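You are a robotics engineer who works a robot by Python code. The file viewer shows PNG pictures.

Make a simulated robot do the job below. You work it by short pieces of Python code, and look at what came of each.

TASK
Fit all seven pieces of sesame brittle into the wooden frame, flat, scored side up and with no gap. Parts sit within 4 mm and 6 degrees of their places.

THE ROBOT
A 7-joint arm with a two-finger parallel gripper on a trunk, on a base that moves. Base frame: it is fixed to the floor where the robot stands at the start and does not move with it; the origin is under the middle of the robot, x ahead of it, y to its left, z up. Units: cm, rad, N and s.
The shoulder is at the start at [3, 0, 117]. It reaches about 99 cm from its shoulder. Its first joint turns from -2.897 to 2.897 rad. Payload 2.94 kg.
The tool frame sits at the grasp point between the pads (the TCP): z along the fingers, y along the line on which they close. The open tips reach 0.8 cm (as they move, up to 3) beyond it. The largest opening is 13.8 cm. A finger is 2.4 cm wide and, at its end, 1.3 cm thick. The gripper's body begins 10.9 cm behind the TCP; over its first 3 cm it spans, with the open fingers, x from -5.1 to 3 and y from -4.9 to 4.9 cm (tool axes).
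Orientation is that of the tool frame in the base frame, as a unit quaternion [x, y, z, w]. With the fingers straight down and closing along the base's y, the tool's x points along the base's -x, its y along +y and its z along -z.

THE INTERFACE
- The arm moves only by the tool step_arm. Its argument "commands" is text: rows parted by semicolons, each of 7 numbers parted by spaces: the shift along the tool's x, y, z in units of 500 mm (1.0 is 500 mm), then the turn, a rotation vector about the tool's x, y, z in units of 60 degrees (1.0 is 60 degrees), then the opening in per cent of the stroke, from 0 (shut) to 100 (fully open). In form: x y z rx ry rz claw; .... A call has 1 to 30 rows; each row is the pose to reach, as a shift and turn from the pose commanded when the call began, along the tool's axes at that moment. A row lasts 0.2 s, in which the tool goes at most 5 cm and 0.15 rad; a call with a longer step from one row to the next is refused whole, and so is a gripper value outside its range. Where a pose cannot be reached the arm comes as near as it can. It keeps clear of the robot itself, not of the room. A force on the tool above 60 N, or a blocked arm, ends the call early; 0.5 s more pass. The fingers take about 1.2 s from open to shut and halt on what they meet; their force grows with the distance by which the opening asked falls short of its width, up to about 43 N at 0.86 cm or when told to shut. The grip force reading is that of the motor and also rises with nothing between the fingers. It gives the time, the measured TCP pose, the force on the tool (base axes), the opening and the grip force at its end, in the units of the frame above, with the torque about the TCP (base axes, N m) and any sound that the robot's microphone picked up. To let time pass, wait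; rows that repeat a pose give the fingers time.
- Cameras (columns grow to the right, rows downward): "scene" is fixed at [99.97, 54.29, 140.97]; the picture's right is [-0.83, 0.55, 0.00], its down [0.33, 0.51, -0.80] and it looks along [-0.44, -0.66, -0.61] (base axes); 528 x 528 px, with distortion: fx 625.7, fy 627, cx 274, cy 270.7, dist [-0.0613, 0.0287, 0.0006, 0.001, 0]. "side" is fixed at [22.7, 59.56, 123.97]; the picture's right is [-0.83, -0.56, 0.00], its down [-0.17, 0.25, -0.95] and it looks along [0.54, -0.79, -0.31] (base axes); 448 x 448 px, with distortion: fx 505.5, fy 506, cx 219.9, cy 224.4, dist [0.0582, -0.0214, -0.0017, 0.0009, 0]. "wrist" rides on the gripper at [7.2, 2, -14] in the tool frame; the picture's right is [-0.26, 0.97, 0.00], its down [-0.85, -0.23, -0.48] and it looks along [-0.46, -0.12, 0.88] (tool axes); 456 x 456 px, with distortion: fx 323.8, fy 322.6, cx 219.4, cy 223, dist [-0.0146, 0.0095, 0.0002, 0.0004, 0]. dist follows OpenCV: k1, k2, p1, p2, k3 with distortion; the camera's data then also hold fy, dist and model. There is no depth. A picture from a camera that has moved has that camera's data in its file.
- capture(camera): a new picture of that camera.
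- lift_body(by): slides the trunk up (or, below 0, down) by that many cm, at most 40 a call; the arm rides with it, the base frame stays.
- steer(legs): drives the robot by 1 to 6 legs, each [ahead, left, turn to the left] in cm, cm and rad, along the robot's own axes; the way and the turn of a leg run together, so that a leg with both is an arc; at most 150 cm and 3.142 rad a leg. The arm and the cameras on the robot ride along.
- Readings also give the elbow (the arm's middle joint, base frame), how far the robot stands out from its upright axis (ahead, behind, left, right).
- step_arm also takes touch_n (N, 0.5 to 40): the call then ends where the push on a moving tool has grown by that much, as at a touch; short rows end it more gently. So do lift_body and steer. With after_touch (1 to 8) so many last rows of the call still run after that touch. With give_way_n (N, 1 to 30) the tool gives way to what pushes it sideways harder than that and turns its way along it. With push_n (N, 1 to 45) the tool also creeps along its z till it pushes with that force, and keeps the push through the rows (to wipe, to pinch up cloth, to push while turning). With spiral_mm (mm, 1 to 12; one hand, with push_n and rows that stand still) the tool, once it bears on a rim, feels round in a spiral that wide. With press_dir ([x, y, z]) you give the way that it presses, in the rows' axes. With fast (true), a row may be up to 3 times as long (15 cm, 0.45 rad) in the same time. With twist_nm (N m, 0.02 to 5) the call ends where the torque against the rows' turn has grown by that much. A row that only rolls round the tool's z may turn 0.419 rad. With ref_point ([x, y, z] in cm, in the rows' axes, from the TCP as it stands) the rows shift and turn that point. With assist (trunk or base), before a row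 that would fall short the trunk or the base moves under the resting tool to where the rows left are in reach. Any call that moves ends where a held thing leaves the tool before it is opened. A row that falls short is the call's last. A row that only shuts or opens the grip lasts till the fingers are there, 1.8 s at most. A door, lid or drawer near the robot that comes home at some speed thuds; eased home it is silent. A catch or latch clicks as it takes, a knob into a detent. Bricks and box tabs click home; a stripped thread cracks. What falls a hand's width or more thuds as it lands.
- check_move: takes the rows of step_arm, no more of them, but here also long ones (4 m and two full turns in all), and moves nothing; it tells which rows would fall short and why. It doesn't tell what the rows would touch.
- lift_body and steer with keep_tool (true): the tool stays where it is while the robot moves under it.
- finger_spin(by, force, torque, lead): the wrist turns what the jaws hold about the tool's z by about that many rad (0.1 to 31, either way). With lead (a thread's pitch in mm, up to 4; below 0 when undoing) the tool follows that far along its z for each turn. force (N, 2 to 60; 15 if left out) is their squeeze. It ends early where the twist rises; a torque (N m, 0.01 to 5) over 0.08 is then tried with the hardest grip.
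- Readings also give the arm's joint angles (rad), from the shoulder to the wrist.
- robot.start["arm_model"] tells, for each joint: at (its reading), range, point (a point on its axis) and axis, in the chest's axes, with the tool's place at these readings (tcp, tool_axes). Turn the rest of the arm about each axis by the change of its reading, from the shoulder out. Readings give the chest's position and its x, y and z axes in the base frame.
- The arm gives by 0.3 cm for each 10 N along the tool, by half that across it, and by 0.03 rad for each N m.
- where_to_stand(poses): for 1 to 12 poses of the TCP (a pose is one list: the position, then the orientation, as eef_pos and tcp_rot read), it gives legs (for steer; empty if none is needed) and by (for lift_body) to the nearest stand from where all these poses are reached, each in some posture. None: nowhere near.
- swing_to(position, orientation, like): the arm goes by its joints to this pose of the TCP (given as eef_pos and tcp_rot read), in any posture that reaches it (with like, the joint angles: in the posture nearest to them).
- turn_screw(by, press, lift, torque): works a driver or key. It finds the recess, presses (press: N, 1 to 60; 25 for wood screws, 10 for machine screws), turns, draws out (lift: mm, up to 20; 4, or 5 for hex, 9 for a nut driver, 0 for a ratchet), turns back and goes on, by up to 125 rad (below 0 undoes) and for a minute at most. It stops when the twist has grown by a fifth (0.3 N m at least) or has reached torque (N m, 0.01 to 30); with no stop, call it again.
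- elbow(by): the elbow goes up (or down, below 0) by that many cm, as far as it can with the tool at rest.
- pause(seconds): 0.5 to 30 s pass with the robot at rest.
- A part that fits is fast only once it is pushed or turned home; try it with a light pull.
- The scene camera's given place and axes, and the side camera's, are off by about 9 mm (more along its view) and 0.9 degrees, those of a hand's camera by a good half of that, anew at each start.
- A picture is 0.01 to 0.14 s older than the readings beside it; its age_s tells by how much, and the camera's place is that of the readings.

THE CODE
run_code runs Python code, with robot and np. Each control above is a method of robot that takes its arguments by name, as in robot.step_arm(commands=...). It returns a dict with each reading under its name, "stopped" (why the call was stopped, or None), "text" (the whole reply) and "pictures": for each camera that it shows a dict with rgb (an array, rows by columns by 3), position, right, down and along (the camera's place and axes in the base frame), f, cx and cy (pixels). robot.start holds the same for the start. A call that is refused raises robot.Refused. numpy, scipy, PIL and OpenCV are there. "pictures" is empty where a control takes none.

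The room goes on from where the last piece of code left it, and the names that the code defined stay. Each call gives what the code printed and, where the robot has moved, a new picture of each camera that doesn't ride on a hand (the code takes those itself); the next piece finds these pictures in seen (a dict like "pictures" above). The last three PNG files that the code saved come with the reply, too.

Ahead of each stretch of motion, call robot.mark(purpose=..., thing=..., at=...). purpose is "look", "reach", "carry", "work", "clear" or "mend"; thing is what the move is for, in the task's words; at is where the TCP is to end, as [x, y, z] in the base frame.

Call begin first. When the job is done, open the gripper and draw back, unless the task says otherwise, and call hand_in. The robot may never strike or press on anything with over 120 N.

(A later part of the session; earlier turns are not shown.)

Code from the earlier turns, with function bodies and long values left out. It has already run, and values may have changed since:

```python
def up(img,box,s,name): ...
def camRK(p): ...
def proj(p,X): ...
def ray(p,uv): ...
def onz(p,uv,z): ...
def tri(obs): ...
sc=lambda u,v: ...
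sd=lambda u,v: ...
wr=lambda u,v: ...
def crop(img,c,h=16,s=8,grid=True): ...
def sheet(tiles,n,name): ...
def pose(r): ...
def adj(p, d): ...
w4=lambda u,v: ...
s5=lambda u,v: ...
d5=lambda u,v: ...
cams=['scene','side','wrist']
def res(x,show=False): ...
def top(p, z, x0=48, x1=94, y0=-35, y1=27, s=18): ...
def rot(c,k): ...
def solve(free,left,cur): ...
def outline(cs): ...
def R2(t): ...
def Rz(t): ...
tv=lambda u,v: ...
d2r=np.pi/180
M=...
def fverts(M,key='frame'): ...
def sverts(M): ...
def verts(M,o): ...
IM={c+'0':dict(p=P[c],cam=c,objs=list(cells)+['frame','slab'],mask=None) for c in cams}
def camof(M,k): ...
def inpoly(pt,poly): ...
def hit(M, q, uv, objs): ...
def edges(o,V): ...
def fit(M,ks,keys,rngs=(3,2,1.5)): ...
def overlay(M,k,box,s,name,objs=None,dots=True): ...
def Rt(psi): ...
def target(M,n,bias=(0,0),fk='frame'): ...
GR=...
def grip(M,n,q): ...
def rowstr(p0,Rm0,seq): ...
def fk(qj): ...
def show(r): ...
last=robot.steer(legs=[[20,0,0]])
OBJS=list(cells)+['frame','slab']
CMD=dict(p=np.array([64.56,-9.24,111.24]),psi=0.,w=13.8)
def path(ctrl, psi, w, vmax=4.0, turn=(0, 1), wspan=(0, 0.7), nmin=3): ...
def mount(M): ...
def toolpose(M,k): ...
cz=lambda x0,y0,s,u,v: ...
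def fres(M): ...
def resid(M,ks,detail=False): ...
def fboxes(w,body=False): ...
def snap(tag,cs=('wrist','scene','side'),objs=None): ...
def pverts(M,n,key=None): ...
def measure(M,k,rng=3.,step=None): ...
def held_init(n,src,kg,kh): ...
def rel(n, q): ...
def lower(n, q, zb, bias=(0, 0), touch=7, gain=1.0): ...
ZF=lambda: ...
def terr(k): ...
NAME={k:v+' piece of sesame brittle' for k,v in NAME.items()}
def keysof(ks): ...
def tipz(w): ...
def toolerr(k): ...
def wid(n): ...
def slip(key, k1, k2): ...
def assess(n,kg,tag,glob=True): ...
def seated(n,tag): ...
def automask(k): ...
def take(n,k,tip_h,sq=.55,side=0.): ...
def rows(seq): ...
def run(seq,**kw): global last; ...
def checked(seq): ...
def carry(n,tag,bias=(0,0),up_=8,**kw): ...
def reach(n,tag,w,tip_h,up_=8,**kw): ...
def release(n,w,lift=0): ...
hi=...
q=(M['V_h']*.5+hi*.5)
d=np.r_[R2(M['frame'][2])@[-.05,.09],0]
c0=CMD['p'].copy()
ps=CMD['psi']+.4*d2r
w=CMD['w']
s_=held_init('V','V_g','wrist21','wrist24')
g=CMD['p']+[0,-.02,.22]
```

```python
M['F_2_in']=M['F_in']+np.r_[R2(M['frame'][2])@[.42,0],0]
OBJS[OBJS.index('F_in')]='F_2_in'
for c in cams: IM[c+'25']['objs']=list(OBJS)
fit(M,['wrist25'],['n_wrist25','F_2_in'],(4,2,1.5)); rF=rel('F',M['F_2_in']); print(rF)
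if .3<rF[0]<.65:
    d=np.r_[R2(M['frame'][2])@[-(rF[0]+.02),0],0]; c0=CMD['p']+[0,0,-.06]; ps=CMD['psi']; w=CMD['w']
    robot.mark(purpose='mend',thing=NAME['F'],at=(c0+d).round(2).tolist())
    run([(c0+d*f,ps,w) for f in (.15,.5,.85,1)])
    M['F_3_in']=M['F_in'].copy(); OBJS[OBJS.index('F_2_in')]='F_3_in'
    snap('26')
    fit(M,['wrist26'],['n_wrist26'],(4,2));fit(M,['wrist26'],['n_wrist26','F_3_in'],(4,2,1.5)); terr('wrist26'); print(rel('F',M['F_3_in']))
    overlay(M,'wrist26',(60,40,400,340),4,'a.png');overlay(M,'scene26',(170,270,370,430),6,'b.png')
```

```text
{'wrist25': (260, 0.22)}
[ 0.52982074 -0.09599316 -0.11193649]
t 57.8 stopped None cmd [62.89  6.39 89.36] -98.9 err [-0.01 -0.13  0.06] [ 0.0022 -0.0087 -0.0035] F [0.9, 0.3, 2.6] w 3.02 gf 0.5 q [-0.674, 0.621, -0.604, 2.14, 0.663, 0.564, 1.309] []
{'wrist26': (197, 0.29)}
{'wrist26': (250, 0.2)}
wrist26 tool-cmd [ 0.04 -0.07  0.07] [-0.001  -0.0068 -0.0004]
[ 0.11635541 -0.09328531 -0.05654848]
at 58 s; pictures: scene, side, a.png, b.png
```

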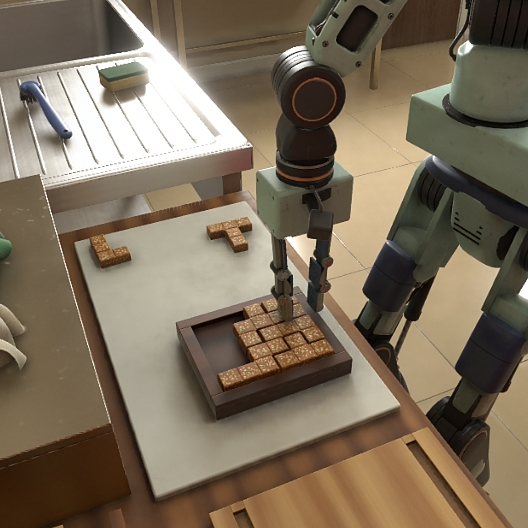

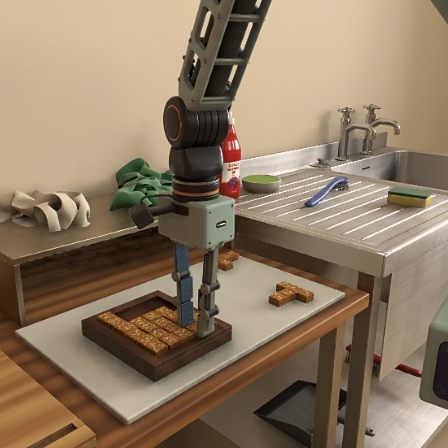

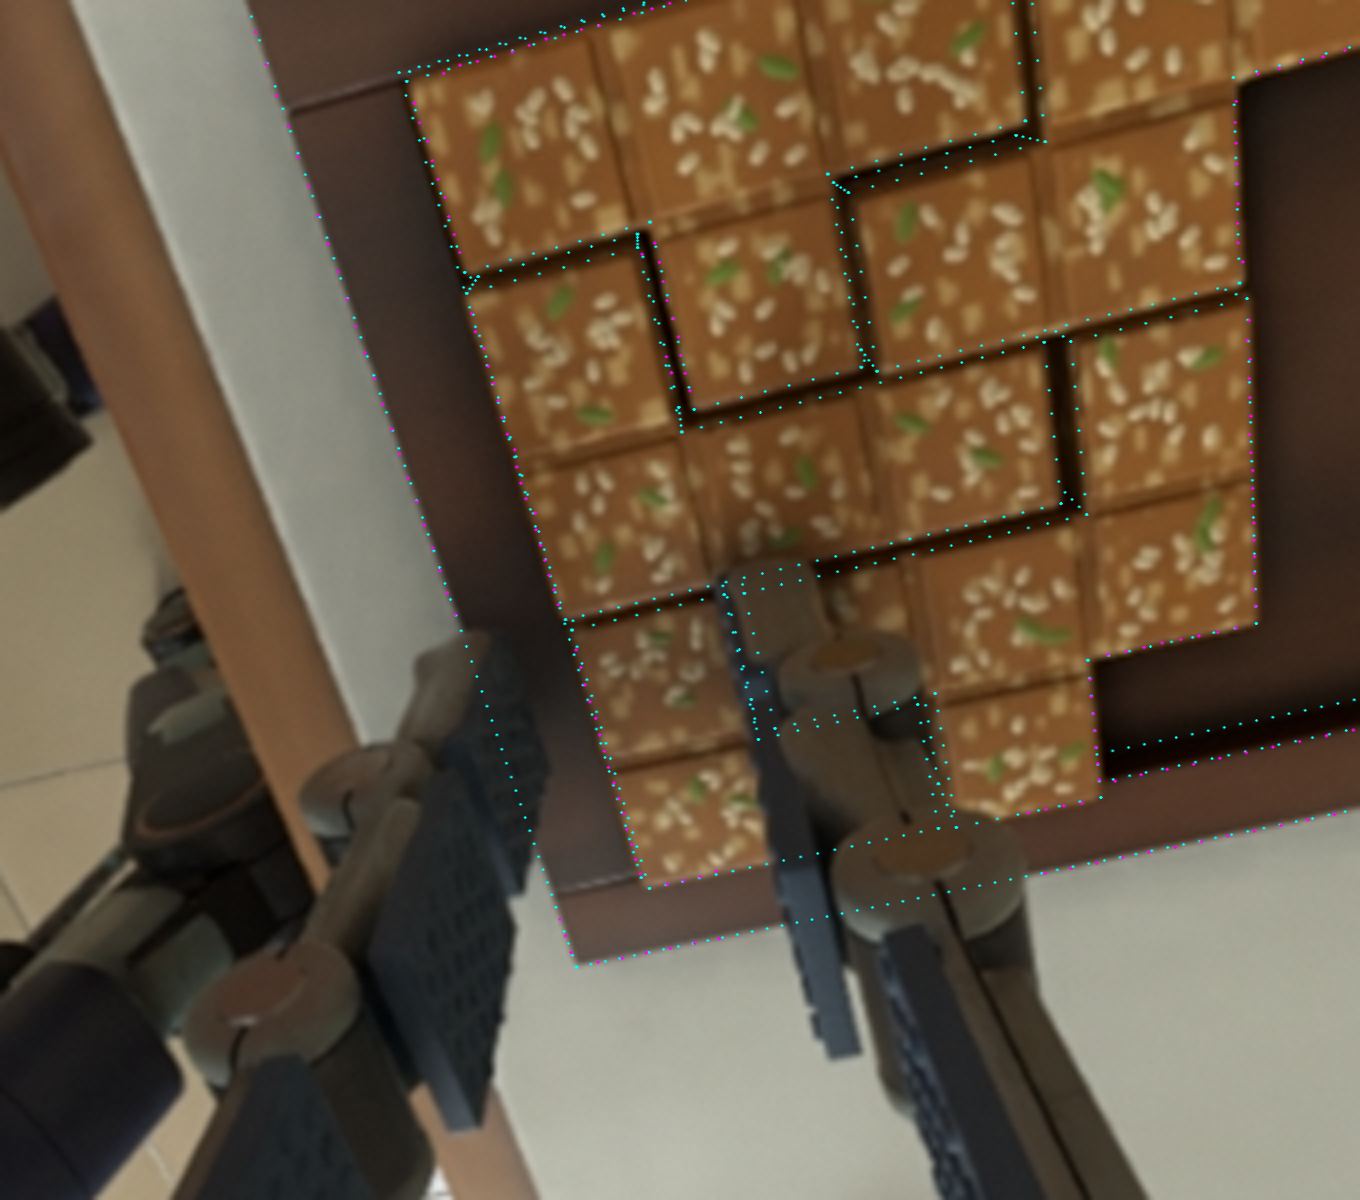

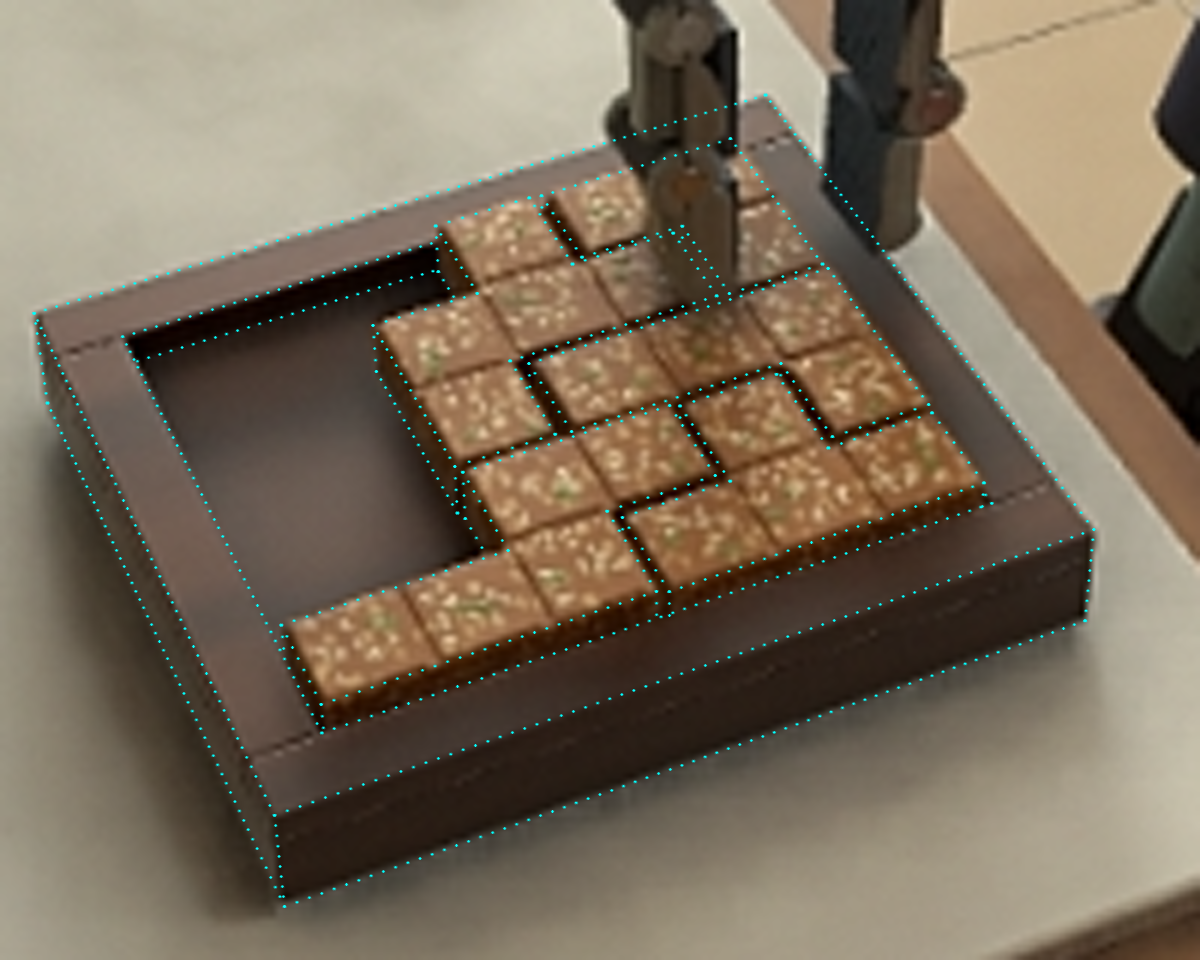

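```python
d=np.r_[R2(M['frame'][2])@[-.18,.05],0]; c0=CMD['p'].copy(); ps=CMD['psi']; w=CMD['w']
robot.mark(purpose='mend',thing=NAME['F'],at=(c0+d).round(2).tolist())
run([(c0+d*f,ps,w) for f in (.5,1)])
M['F_4_in']=M['F_3_in']+np.r_[d[:2],0]; OBJS[OBJS.index('F_3_in')]='F_4_in'
snap('27',('wrist',))
fit(M,['wrist27'],['n_wrist27'],(4,));fit(M,['wrist27'],['n_wrist27','F_4_in'],(3,1.5)); rF=rel('F',M['F_4_in']); print(rF)
GR['T5']=((-.85,-1),0,3)
if rF[0]<.03:
    reach('T5','28',8.1,.9,up_=8,vmax=3.5,wspan=(.15,.7),turn=(.12,.92))
overlay(M,'wrist27',(60,40,400,340),3,'c.png')
```

```text
t 58.4 stopped None cmd [62.72  6.47 89.36] -98.9 err [ 0.06 -0.19  0.13] [-0.0007 -0.0085 -0.0035] F [0.8, -0.3, 2.7] w 3.02 gf 0.4 q [-0.677, 0.62, -0.604, 2.143, 0.663, 0.562, 1.312] []
{'wrist27': (259, 0.24)}
{'wrist27': (250, 0.21)}
[-0.01055753 -0.04817651 -0.10482249]
15 every row is in reach
t 61.9 stopped None cmd [ 59.79 -16.58  87.92] -12.4 err [-0.08  0.02  0.01] [-0.002   0.0002  0.0026] F [0.5, 0.1, 0.5] w 8.09 gf 0.0 q [0.194, 0.59, -0.265, 2.135, 0.335, 0.456, -0.503] []
{'wrist28': (117, 0.12)}
wrist28 tool-cmd [-0.08  0.05  0.04] [-0.0027  0.      0.001 ]
at 62 s; pictures: scene, side, a.png, b.png, c.png
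```

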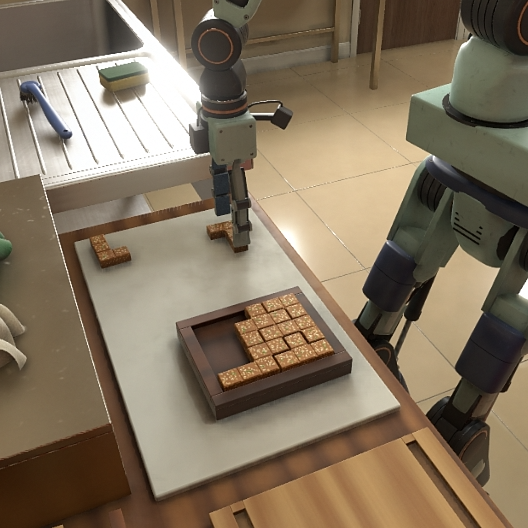

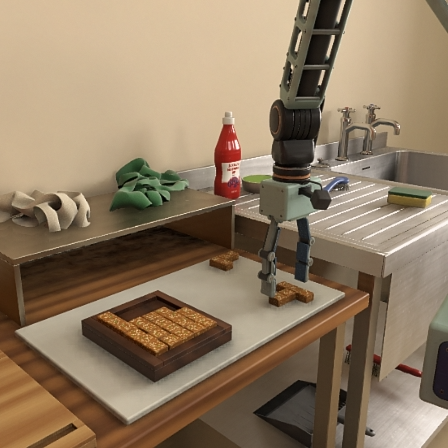

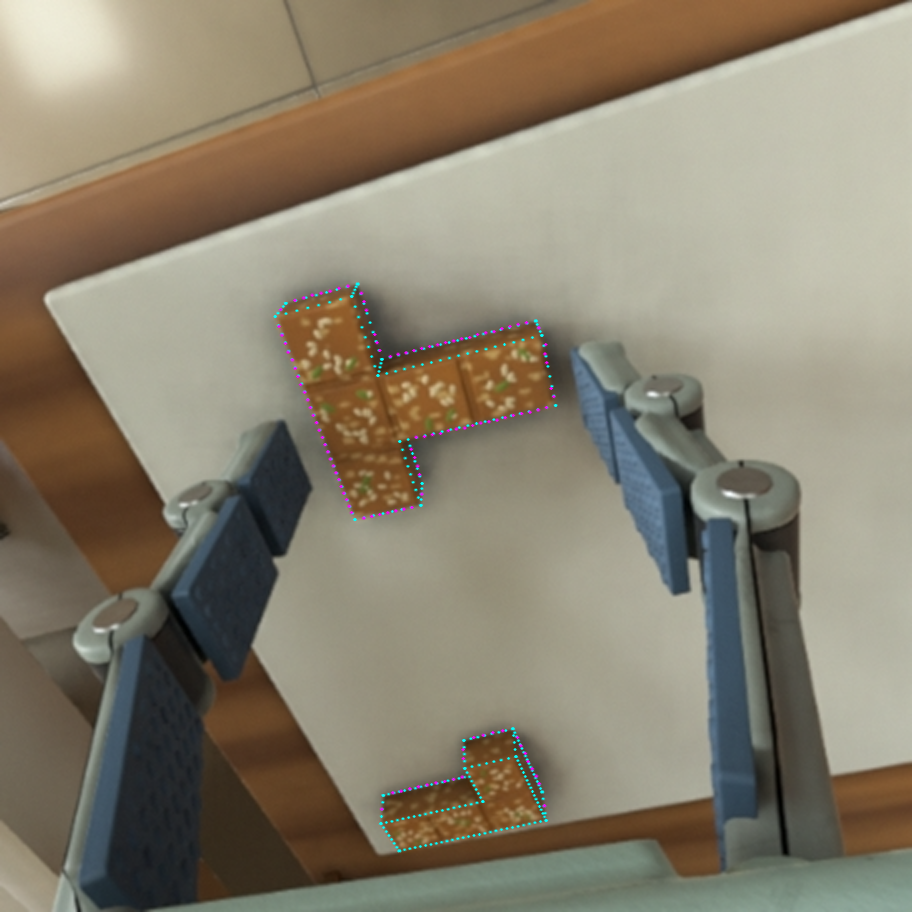

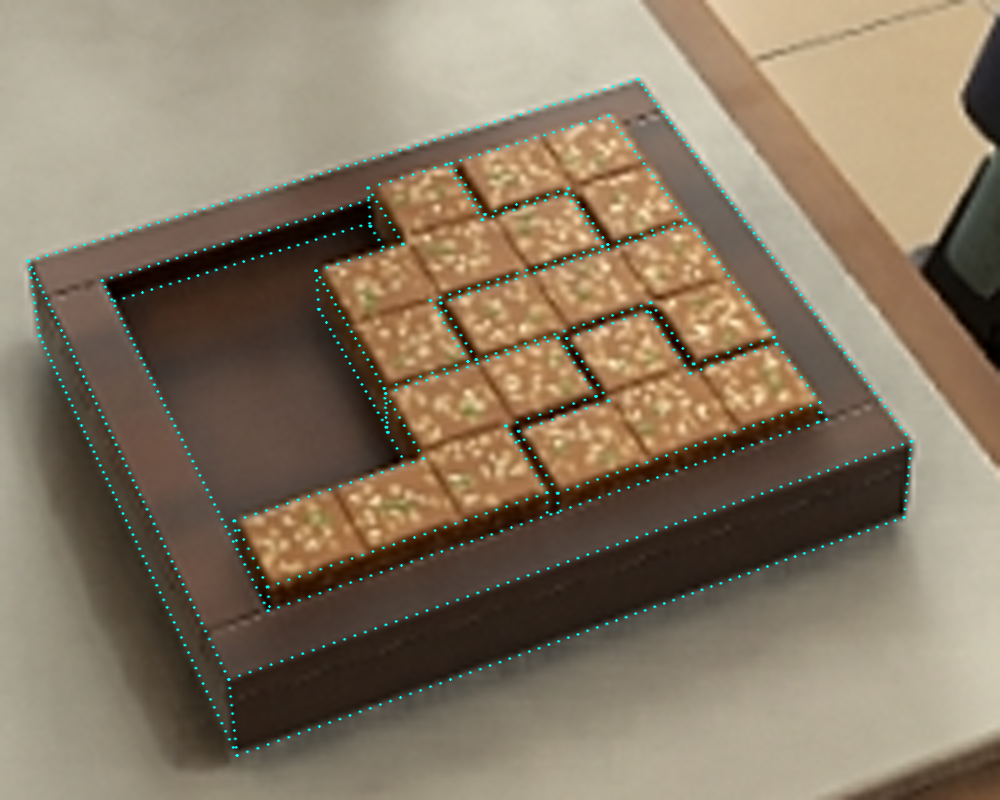

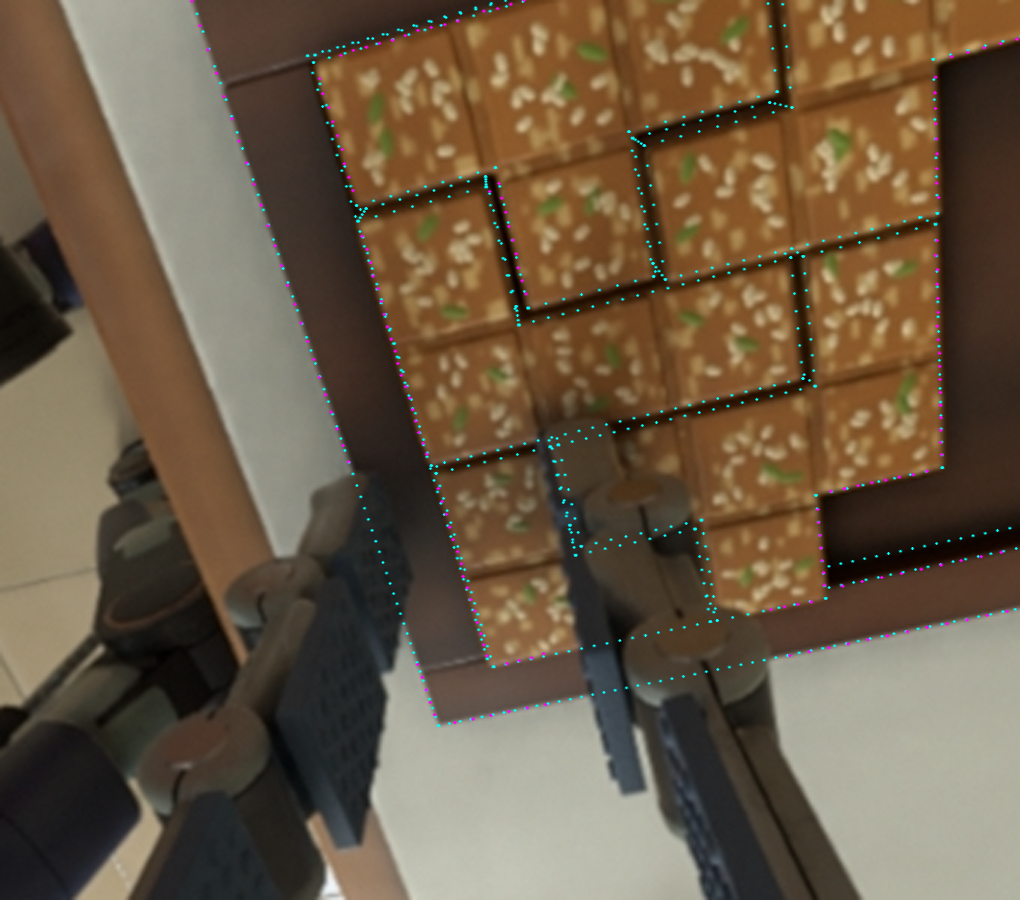

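```python
_rel=rel
def rel(n,q): return _rel(n.split('_')[0],q)
M['F_5_in']=M['F_4_in'].copy(); OBJS[OBJS.index('F_4_in')]='F_5_in'
ok=take('T5','wrist28',.9,sq=.55); snap('29',('wrist',))
if ok:
    carry('T5','30',bias=(-.03,-.04),up_=7,vmax=3.8)
    hi=assess('T5','wrist29','30')
    overlay(M,'wrist30',(0,0,456,400),3,'a.png');overlay(M,'scene30',(170,270,370,430),5,'b.png')
else: overlay(M,'wrist29',(0,0,456,456),2,'c.png')
```

```text
t 63.4 stopped None cmd [ 59.82 -16.64  86.61] -12.5 err [-0.12 -0.08 -0.06] [-0.002   0.0002  0.0011] F [-1.2, -0.7, -0.8] w 7.08 gf 25.2 q [0.213, 0.623, -0.248, 2.129, 0.347, 0.428, -0.515] []
10 every row is in reach
t 65.8 stopped None cmd [73.17  4.26 90.26] -9.7 err [ 0.09 -0.01 -0.1 ] [ 0.006  -0.0005 -0.0029] F [0.6, 0.2, -0.9] w 7.08 gf 24.8 q [-0.3, 0.712, -0.286, 1.77, 0.297, 0.7, 0.024] []
{'wrist29': (97, 0.14)}
{'wrist29': (94, 0.09)}
{'wrist30': (304, 0.36)}
{'scene30': (169, 0.19), 'side30': (118, 0.15), 'wrist30': (306, 0.28)}
{'scene0': (432, 0.19), 'side0': (266, 0.17), 'wrist0': (295, 0.16), 'wrist1': (415, 0.19), 'wrist2': (224, 0.16), 'wrist3': (226, 0.13), 'wrist4': (223, 0.15), 'wrist6': (241, 0.18), 'wrist8': (93, 0.1), 'wrist9': (74, 0.14), 'wrist10': (244, 0.18), 'wrist12': (239, 0.14), 'wrist13': (199, 0.13), 'wrist14': (325, 0.22), 'wrist16': (117, 0.24), 'wrist17': (86, 0.2), 'wrist18': (246, 0.2), 'wrist20': (94, 0.11), 'wrist19b': (211, 0.2), 'wrist21': (74, 0.09), 'scene22': (209, 0.18), 'side22': (144, 0.16), 'wrist22': (259, 0.17), 'wrist28': (117, 0.12), 'wrist29': (94, 0.09), 'scene30': (167, 0.17), 'side30': (119, 0.15), 'wrist30': (289, 0.16)}
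zs [82.954]
h [1.346]
c [2.401]
g [0.083]
frame [69.674  7.31  -0.17 ]
fd [14.549 12.17   1.517  2.688  0.811]
wrist [ 0.075 -0.519 -0.234 -0.005  0.001  0.009]
wrist29 tool-cmd [-0.13 -0.02 -0.01] [-0.0032 -0.0003 -0.0002]
wrist30 tool-cmd [-0.02 -0.01  0.03] [ 0.0043 -0.0009 -0.0029]
slip [((0, -2), 0.0, 0.0, 0.98), ((-1, 0), 0.0, 0.0, 0.99), ((-1, -1), 0.0, 0.0, 0.99), ((-1, -2), 0.0, 0.0, 0.99), ((-2, -2), 0.0, 0.0, 1.0)]
by grip [75.563  6.3   -0.173 86.648] [-0.041  0.007 -0.225]
by edges [75.556  6.298 -0.172 86.656] [-0.042  0.    -0.132]
tips above underside 0.8717639463166478 floor 84.83120950730337
J_in [-0.047 -0.037  0.076]
T4_in [-0.004  0.05   0.284]
F_5_in [-0.095 -0.004 -0.222]
N_in [ 0.035 -0.05   0.053]
V_in [-0.076  0.014 -0.396]
at 66 s; pictures: scene, side, a.png, b.png
```

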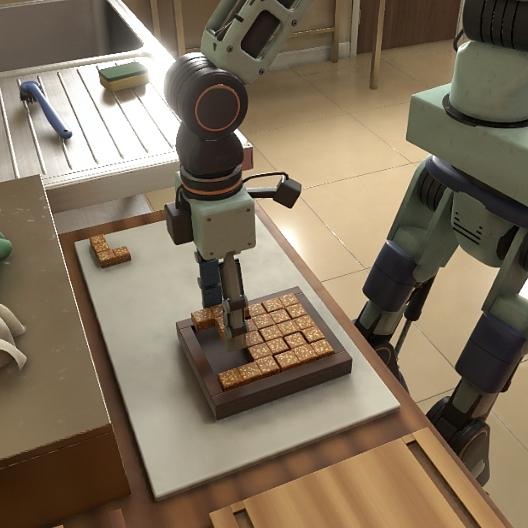

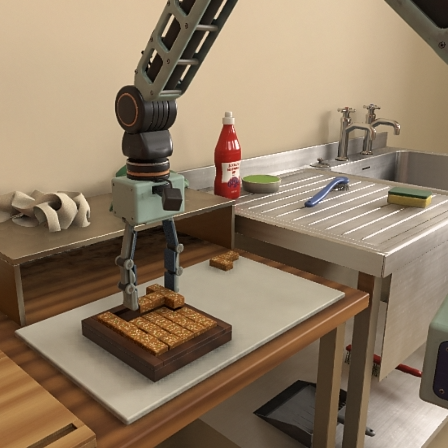

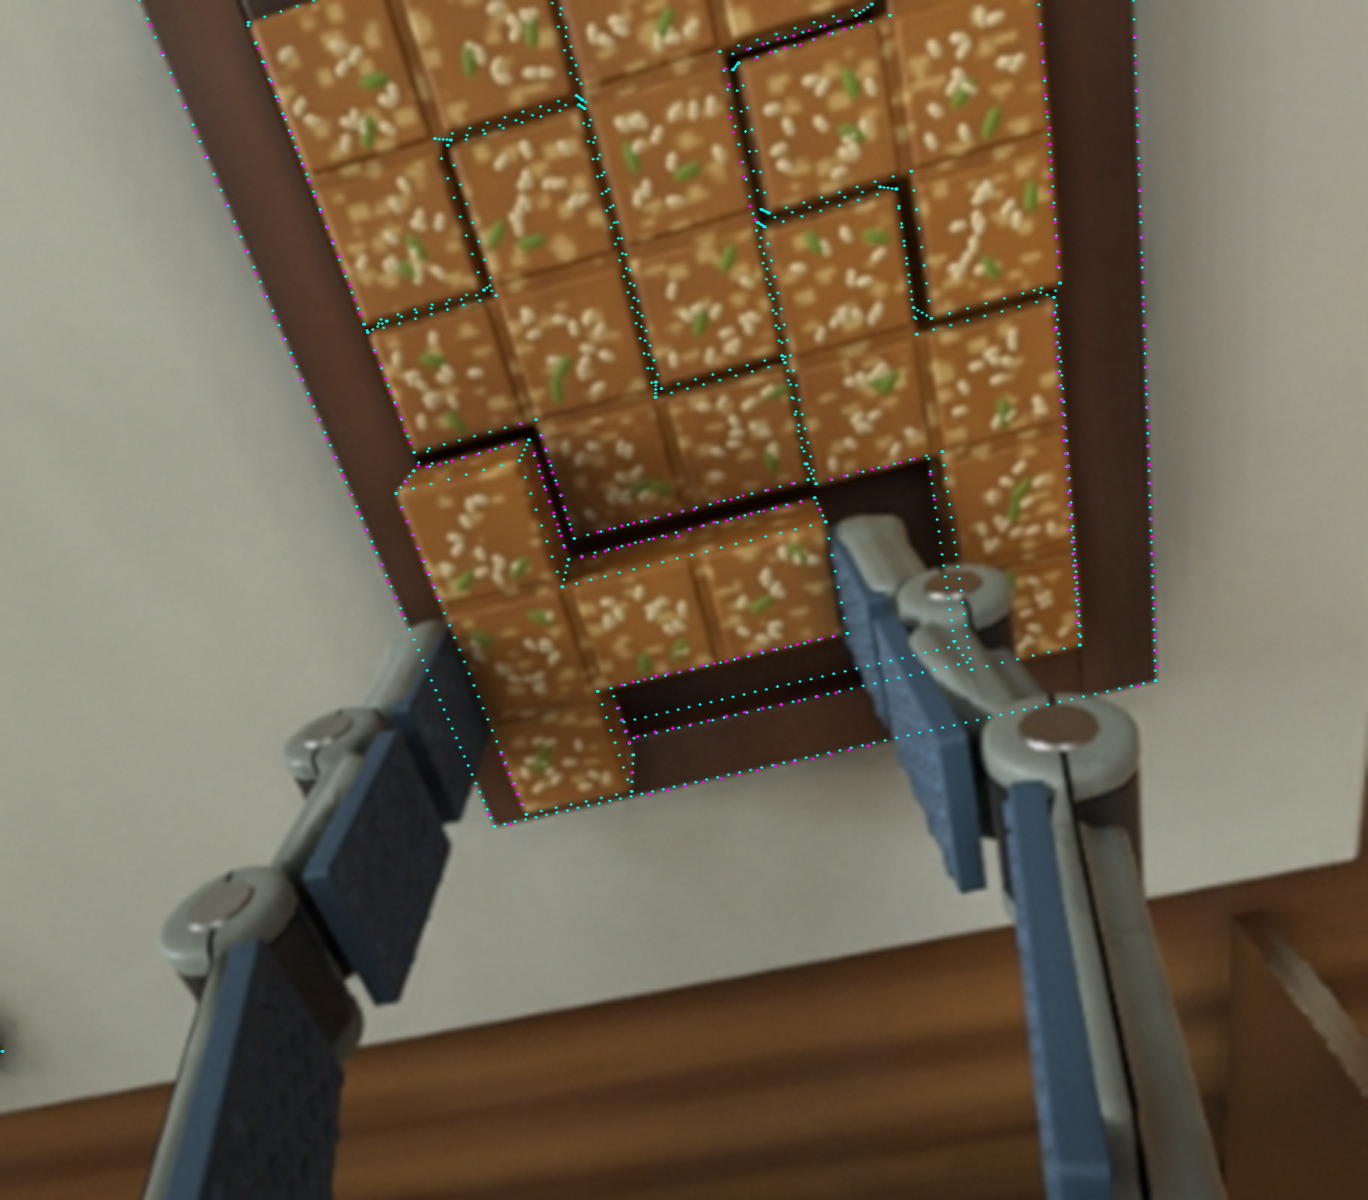

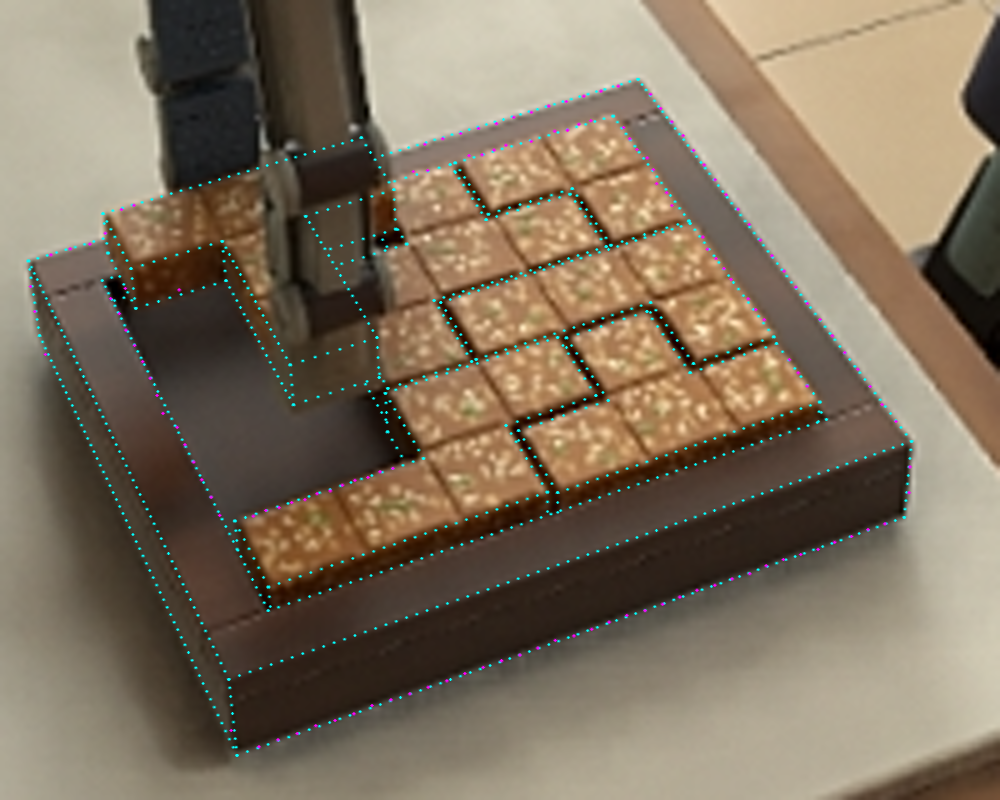

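```python
q=(M['T5_h']*.5+hi*.5); q[3]=hi[3]
lower('T5',q,ZF()+.15,bias=(-.06,-.04),gain=.7,touch=7)
DROP=.18
seated('T5','31'); print(slip('T5_g','wrist29','wrist31'), last['torque'])
s_=held_init('T5','T5_g','wrist29','wrist31'); print(rel('T5',s_),s_[3]-ZF())
```

```text
shift [-0.02  -0.027 -1.667] turn 0.13
t 67.2 stopped None cmd [73.15  4.23 88.6 ] -9.6 err [-0.12 -0.14  0.06] [ 0.0002  0.002  -0.0011] F [-0.6, -0.6, -0.3] w 7.08 gf 24.9 q [-0.293, 0.745, -0.276, 1.768, 0.302, 0.672, 0.016] []
{'wrist31': (237, 0.15)}
{'scene31': (163, 0.17), 'side31': (87, 0.12), 'wrist31': (235, 0.11)}
[-0.144 -0.085  0.137] above floor 0.23259432108427802
wrist31 tool-cmd [-0.06 -0.05  0.05] [0.0006 0.0026 0.0002]
[((0, -2), 0.0, 0.0, 0.96), ((-1, 0), 0.0, 0.0, 0.99), ((-1, -1), 0.0, 0.0, 0.99), ((-1, -2), 0.0, 0.0, 0.99), ((-2, -2), 0.0, 0.0, 1.0)] [0.0, -0.02, 0.01]
[-0.08952753 -0.08320696  0.08033581] 0.1726032611584145
at 67 s; pictures: scene, side, a.png, b.png
```

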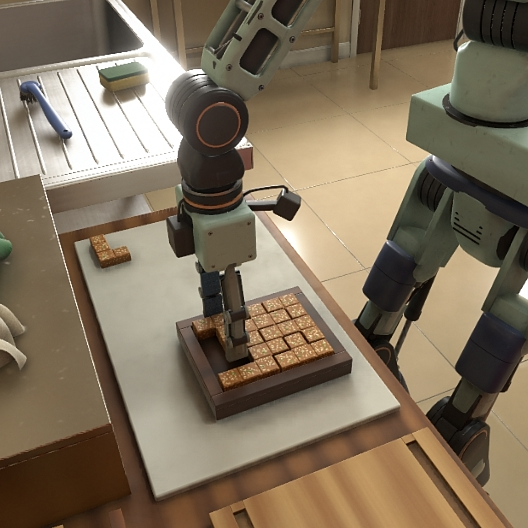

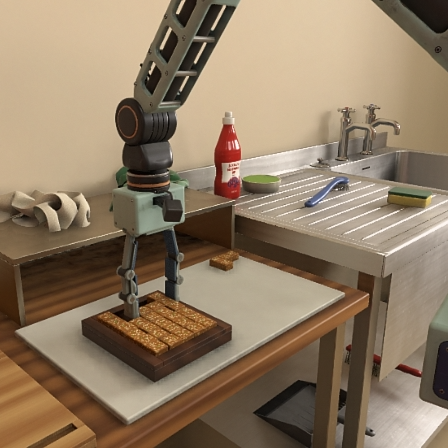

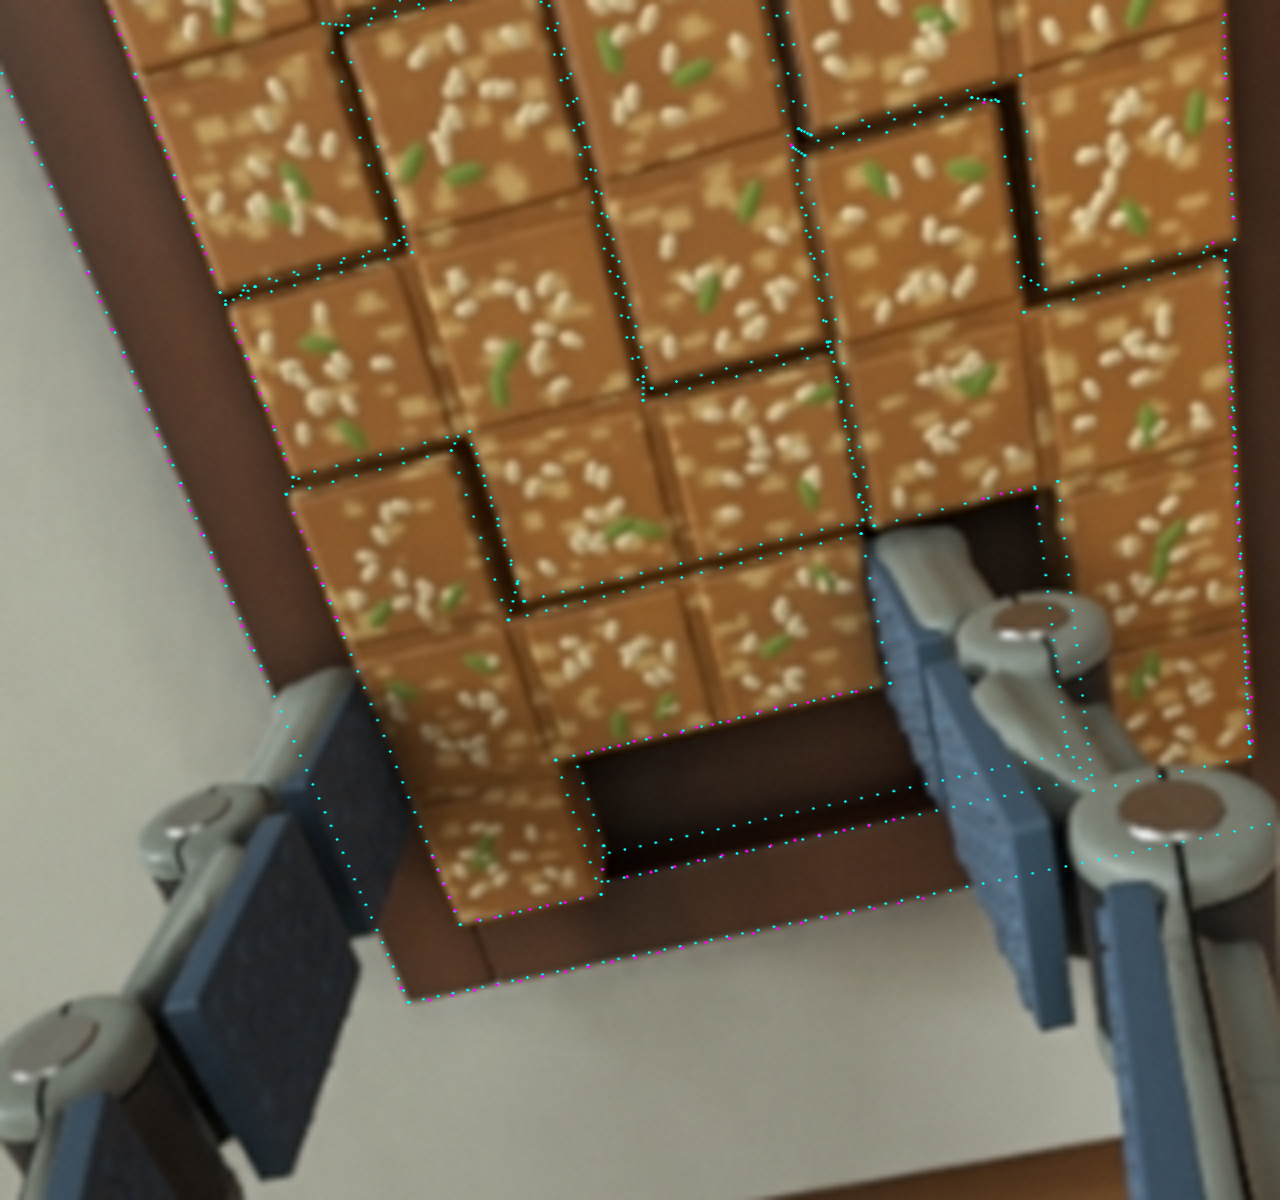

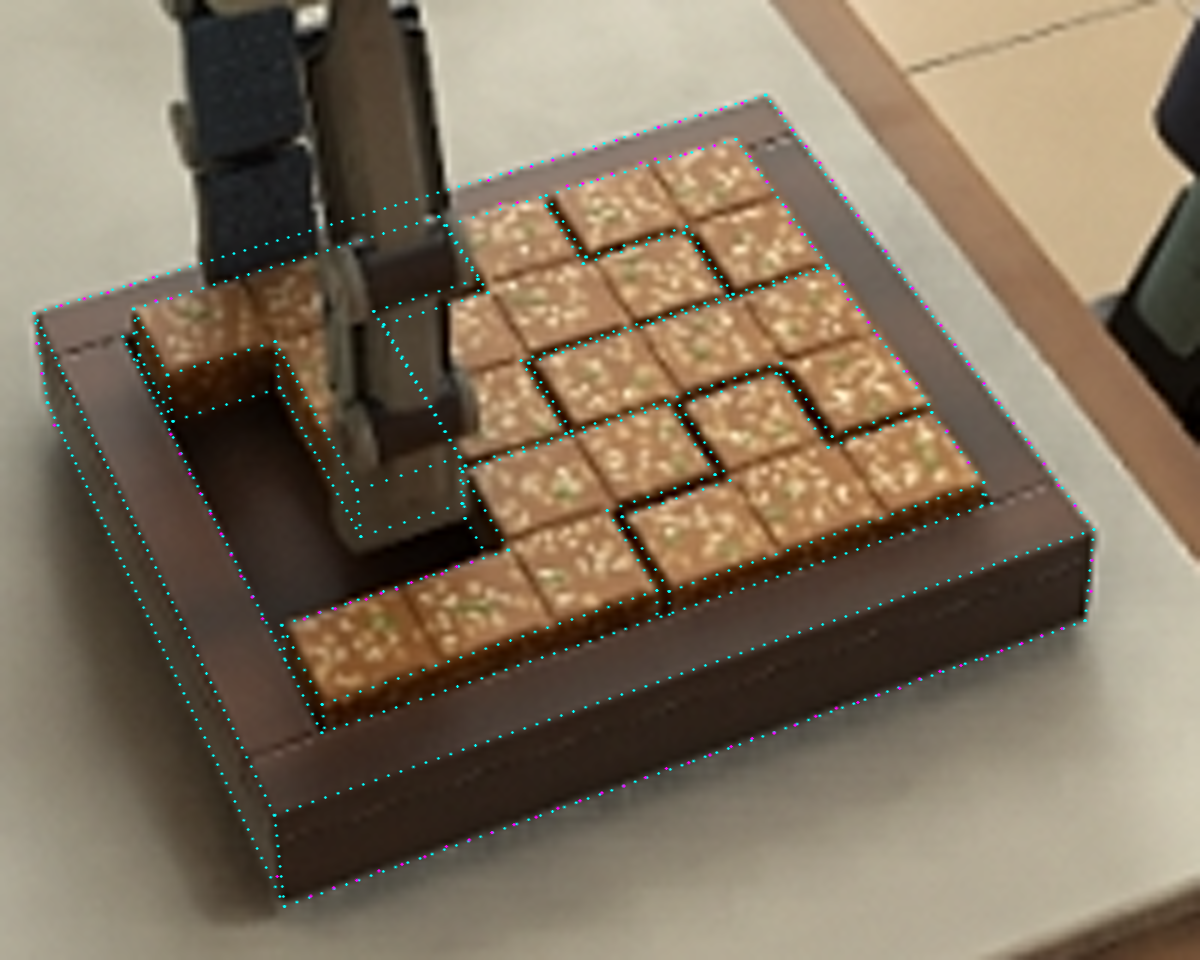

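```python
release('T5',7.8)
reach('L','32',8.1,.97,up_=8,vmax=4,wspan=(.15,.3))
```

```text
t 67.8 stopped None cmd [73.15  4.23 88.6 ] -9.6 err [-0.15 -0.13  0.04] [ 0.0002  0.002  -0.0011] F [-0.9, 0.6, -1.1] w 7.82 gf 0.0 q [-0.293, 0.745, -0.276, 1.77, 0.302, 0.67, 0.016] []
11 every row is in reach
t 70.5 stopped None cmd [ 78.4  -24.78  87.92] -7.1 err [ 0.01 -0.08 -0.01] [-0.0019  0.0021 -0.0039] F [0.4, -0.1, 0.1] w 8.13 gf 0.1 q [0.255, 0.981, -0.281, 1.297, 0.293, 0.906, -0.473] []
{'wrist32': (80, 0.16)}
wrist32 tool-cmd [-0.01 -0.02  0.07] [-0.0028  0.0019 -0.0022]
at 70 s; pictures: scene, side, a.png, b.png
```

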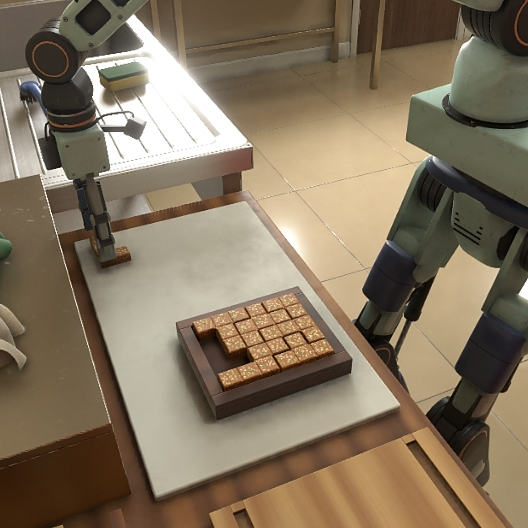

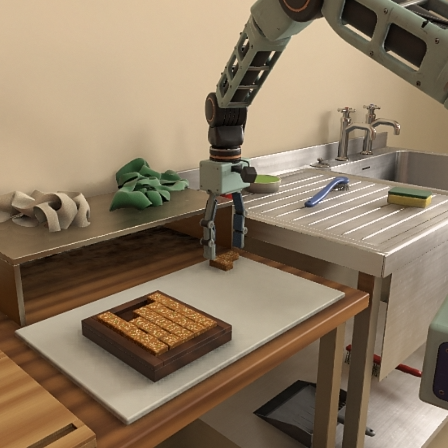

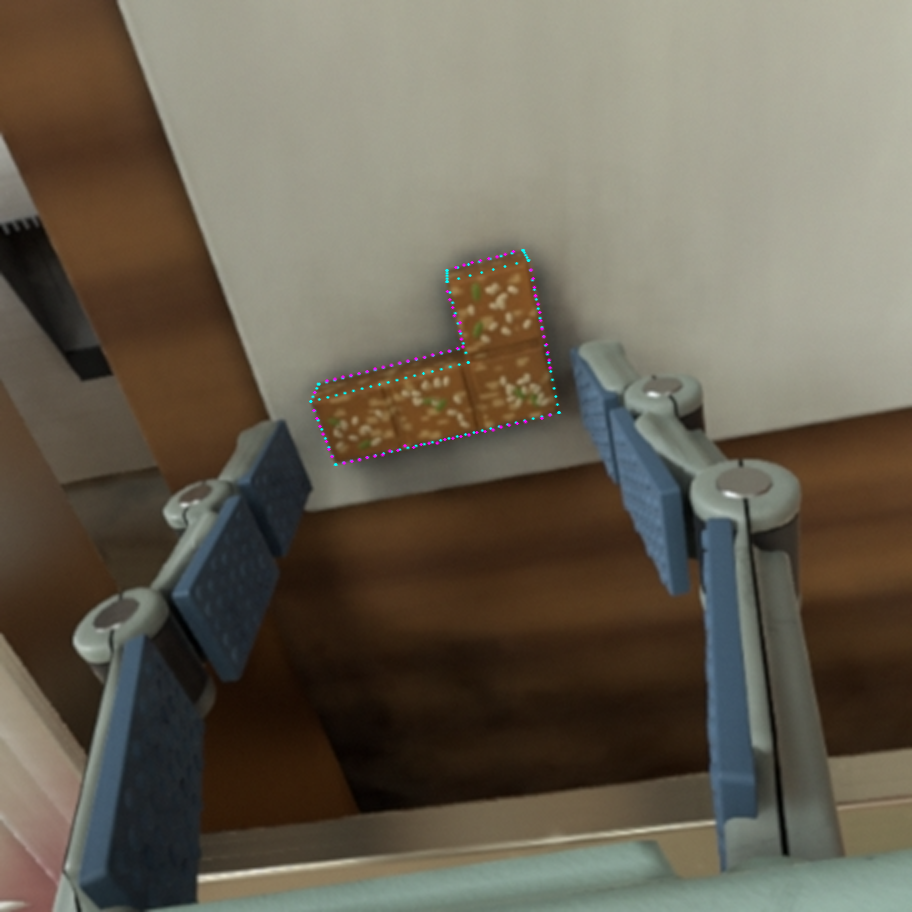

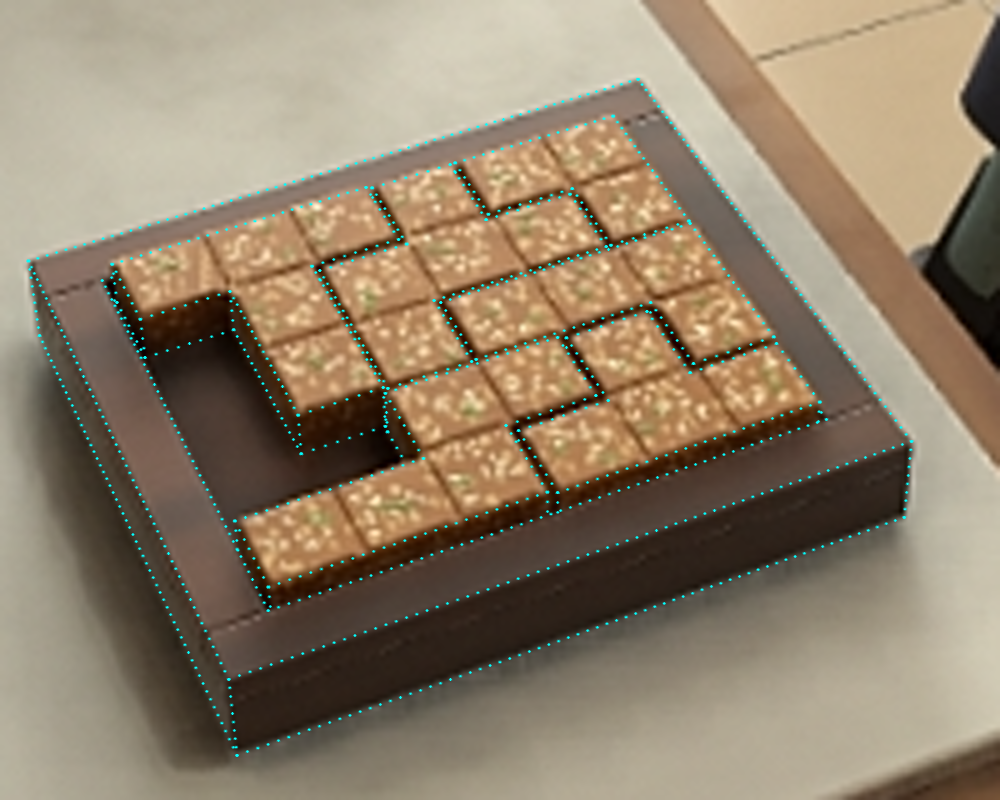

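```python
ok=take('L','wrist32',.94,sq=.55); snap('33',('wrist',))
if ok:
    carry('L','34',bias=(.01,-.065),up_=7,vmax=4)
    hi=assess('L','wrist33','34')
    overlay(M,'wrist34',(0,0,456,400),3,'a.png');overlay(M,'scene34',(170,270,370,430),5,'b.png')
else: overlay(M,'wrist33',(0,0,456,456),2,'c.png')
```

```text
t 72.0 stopped None cmd [ 78.38 -24.79  86.63] -7.0 err [-0.08 -0.03 -0.03] [-0.0037  0.0042 -0.005 ] F [0.3, -0.1, -0.3] w 7.09 gf 24.5 q [0.258, 1.004, -0.276, 1.297, 0.297, 0.885, -0.475] []
12 every row is in reach
t 74.8 stopped None cmd [75.62  6.25 90.28] -9.7 err [-0.03  0.17 -0.07] [0.0022 0.0018 0.0034] F [0.7, 0.0, -0.8] w 7.09 gf 24.8 q [-0.325, 0.766, -0.286, 1.662, 0.291, 0.757, 0.068] []
{'wrist33': (69, 0.12)}
{'wrist33': (68, 0.13)}
{'wrist34': (271, 0.49)}
{'scene34': (131, 0.19), 'side34': (94, 0.15), 'wrist34': (250, 0.18)}
{'scene0': (431, 0.2), 'side0': (265, 0.19), 'wrist0': (295, 0.17), 'wrist1': (415, 0.19), 'wrist2': (224, 0.15), 'wrist3': (227, 0.13), 'wrist4': (224, 0.15), 'wrist6': (241, 0.18), 'wrist8': (93, 0.1), 'wrist9': (74, 0.15), 'wrist10': (243, 0.17), 'wrist12': (240, 0.15), 'wrist13': (198, 0.12), 'wrist14': (325, 0.22), 'wrist16': (117, 0.22), 'wrist17': (86, 0.2), 'wrist18': (247, 0.2), 'wrist20': (94, 0.1), 'wrist19b': (215, 0.22), 'wrist21': (74, 0.09), 'wrist22': (258, 0.18), 'wrist28': (117, 0.11), 'wrist29': (95, 0.1), 'scene30': (167, 0.16), 'side30': (118, 0.13), 'wrist30': (294, 0.16), 'wrist32': (80, 0.16), 'wrist33': (67, 0.13), 'scene34': (134, 0.18), 'side34': (94, 0.13), 'wrist34': (243, 0.12)}
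zs [82.945]
h [1.343]
c [2.402]
g [0.083]
frame [69.678  7.315 -0.17 ]
fd [14.556 12.172  1.518  2.691  0.799]
wrist [ 0.08  -0.515 -0.237 -0.005  0.001  0.008]
wrist33 tool-cmd [-0.06 -0.02 -0.04] [-0.0042  0.0025 -0.0034]
wrist34 tool-cmd [-0.13  0.04 -0.04] [0.0013 0.0012 0.0021]
slip [((0, 0), 0.0, 0.0, 0.99), ((0, -1), 0.0, 0.0, 0.99), ((0, -2), 0.0, 0.0, 0.99), ((-1, 0), 0.0, 0.0, 1.0)]
by grip [75.923  8.636 -0.168 86.594] [-0.069 -0.045  0.109]
by edges [75.944  8.624 -0.165 86.502] [-0.04  -0.055  0.28 ]
tips above underside 0.8750587841839916 floor 84.83761297119109
J_in [-0.048 -0.035  0.08 ]
T4_in [-0.006  0.046  0.302]
F_5_in [-0.107 -0.006 -0.313]
N_in [ 0.021 -0.058  0.251]
V_in [-0.068  0.012 -0.401]
T5_in [-0.165 -0.125  0.077]
at 75 s; pictures: scene, side, a.png, b.png
```

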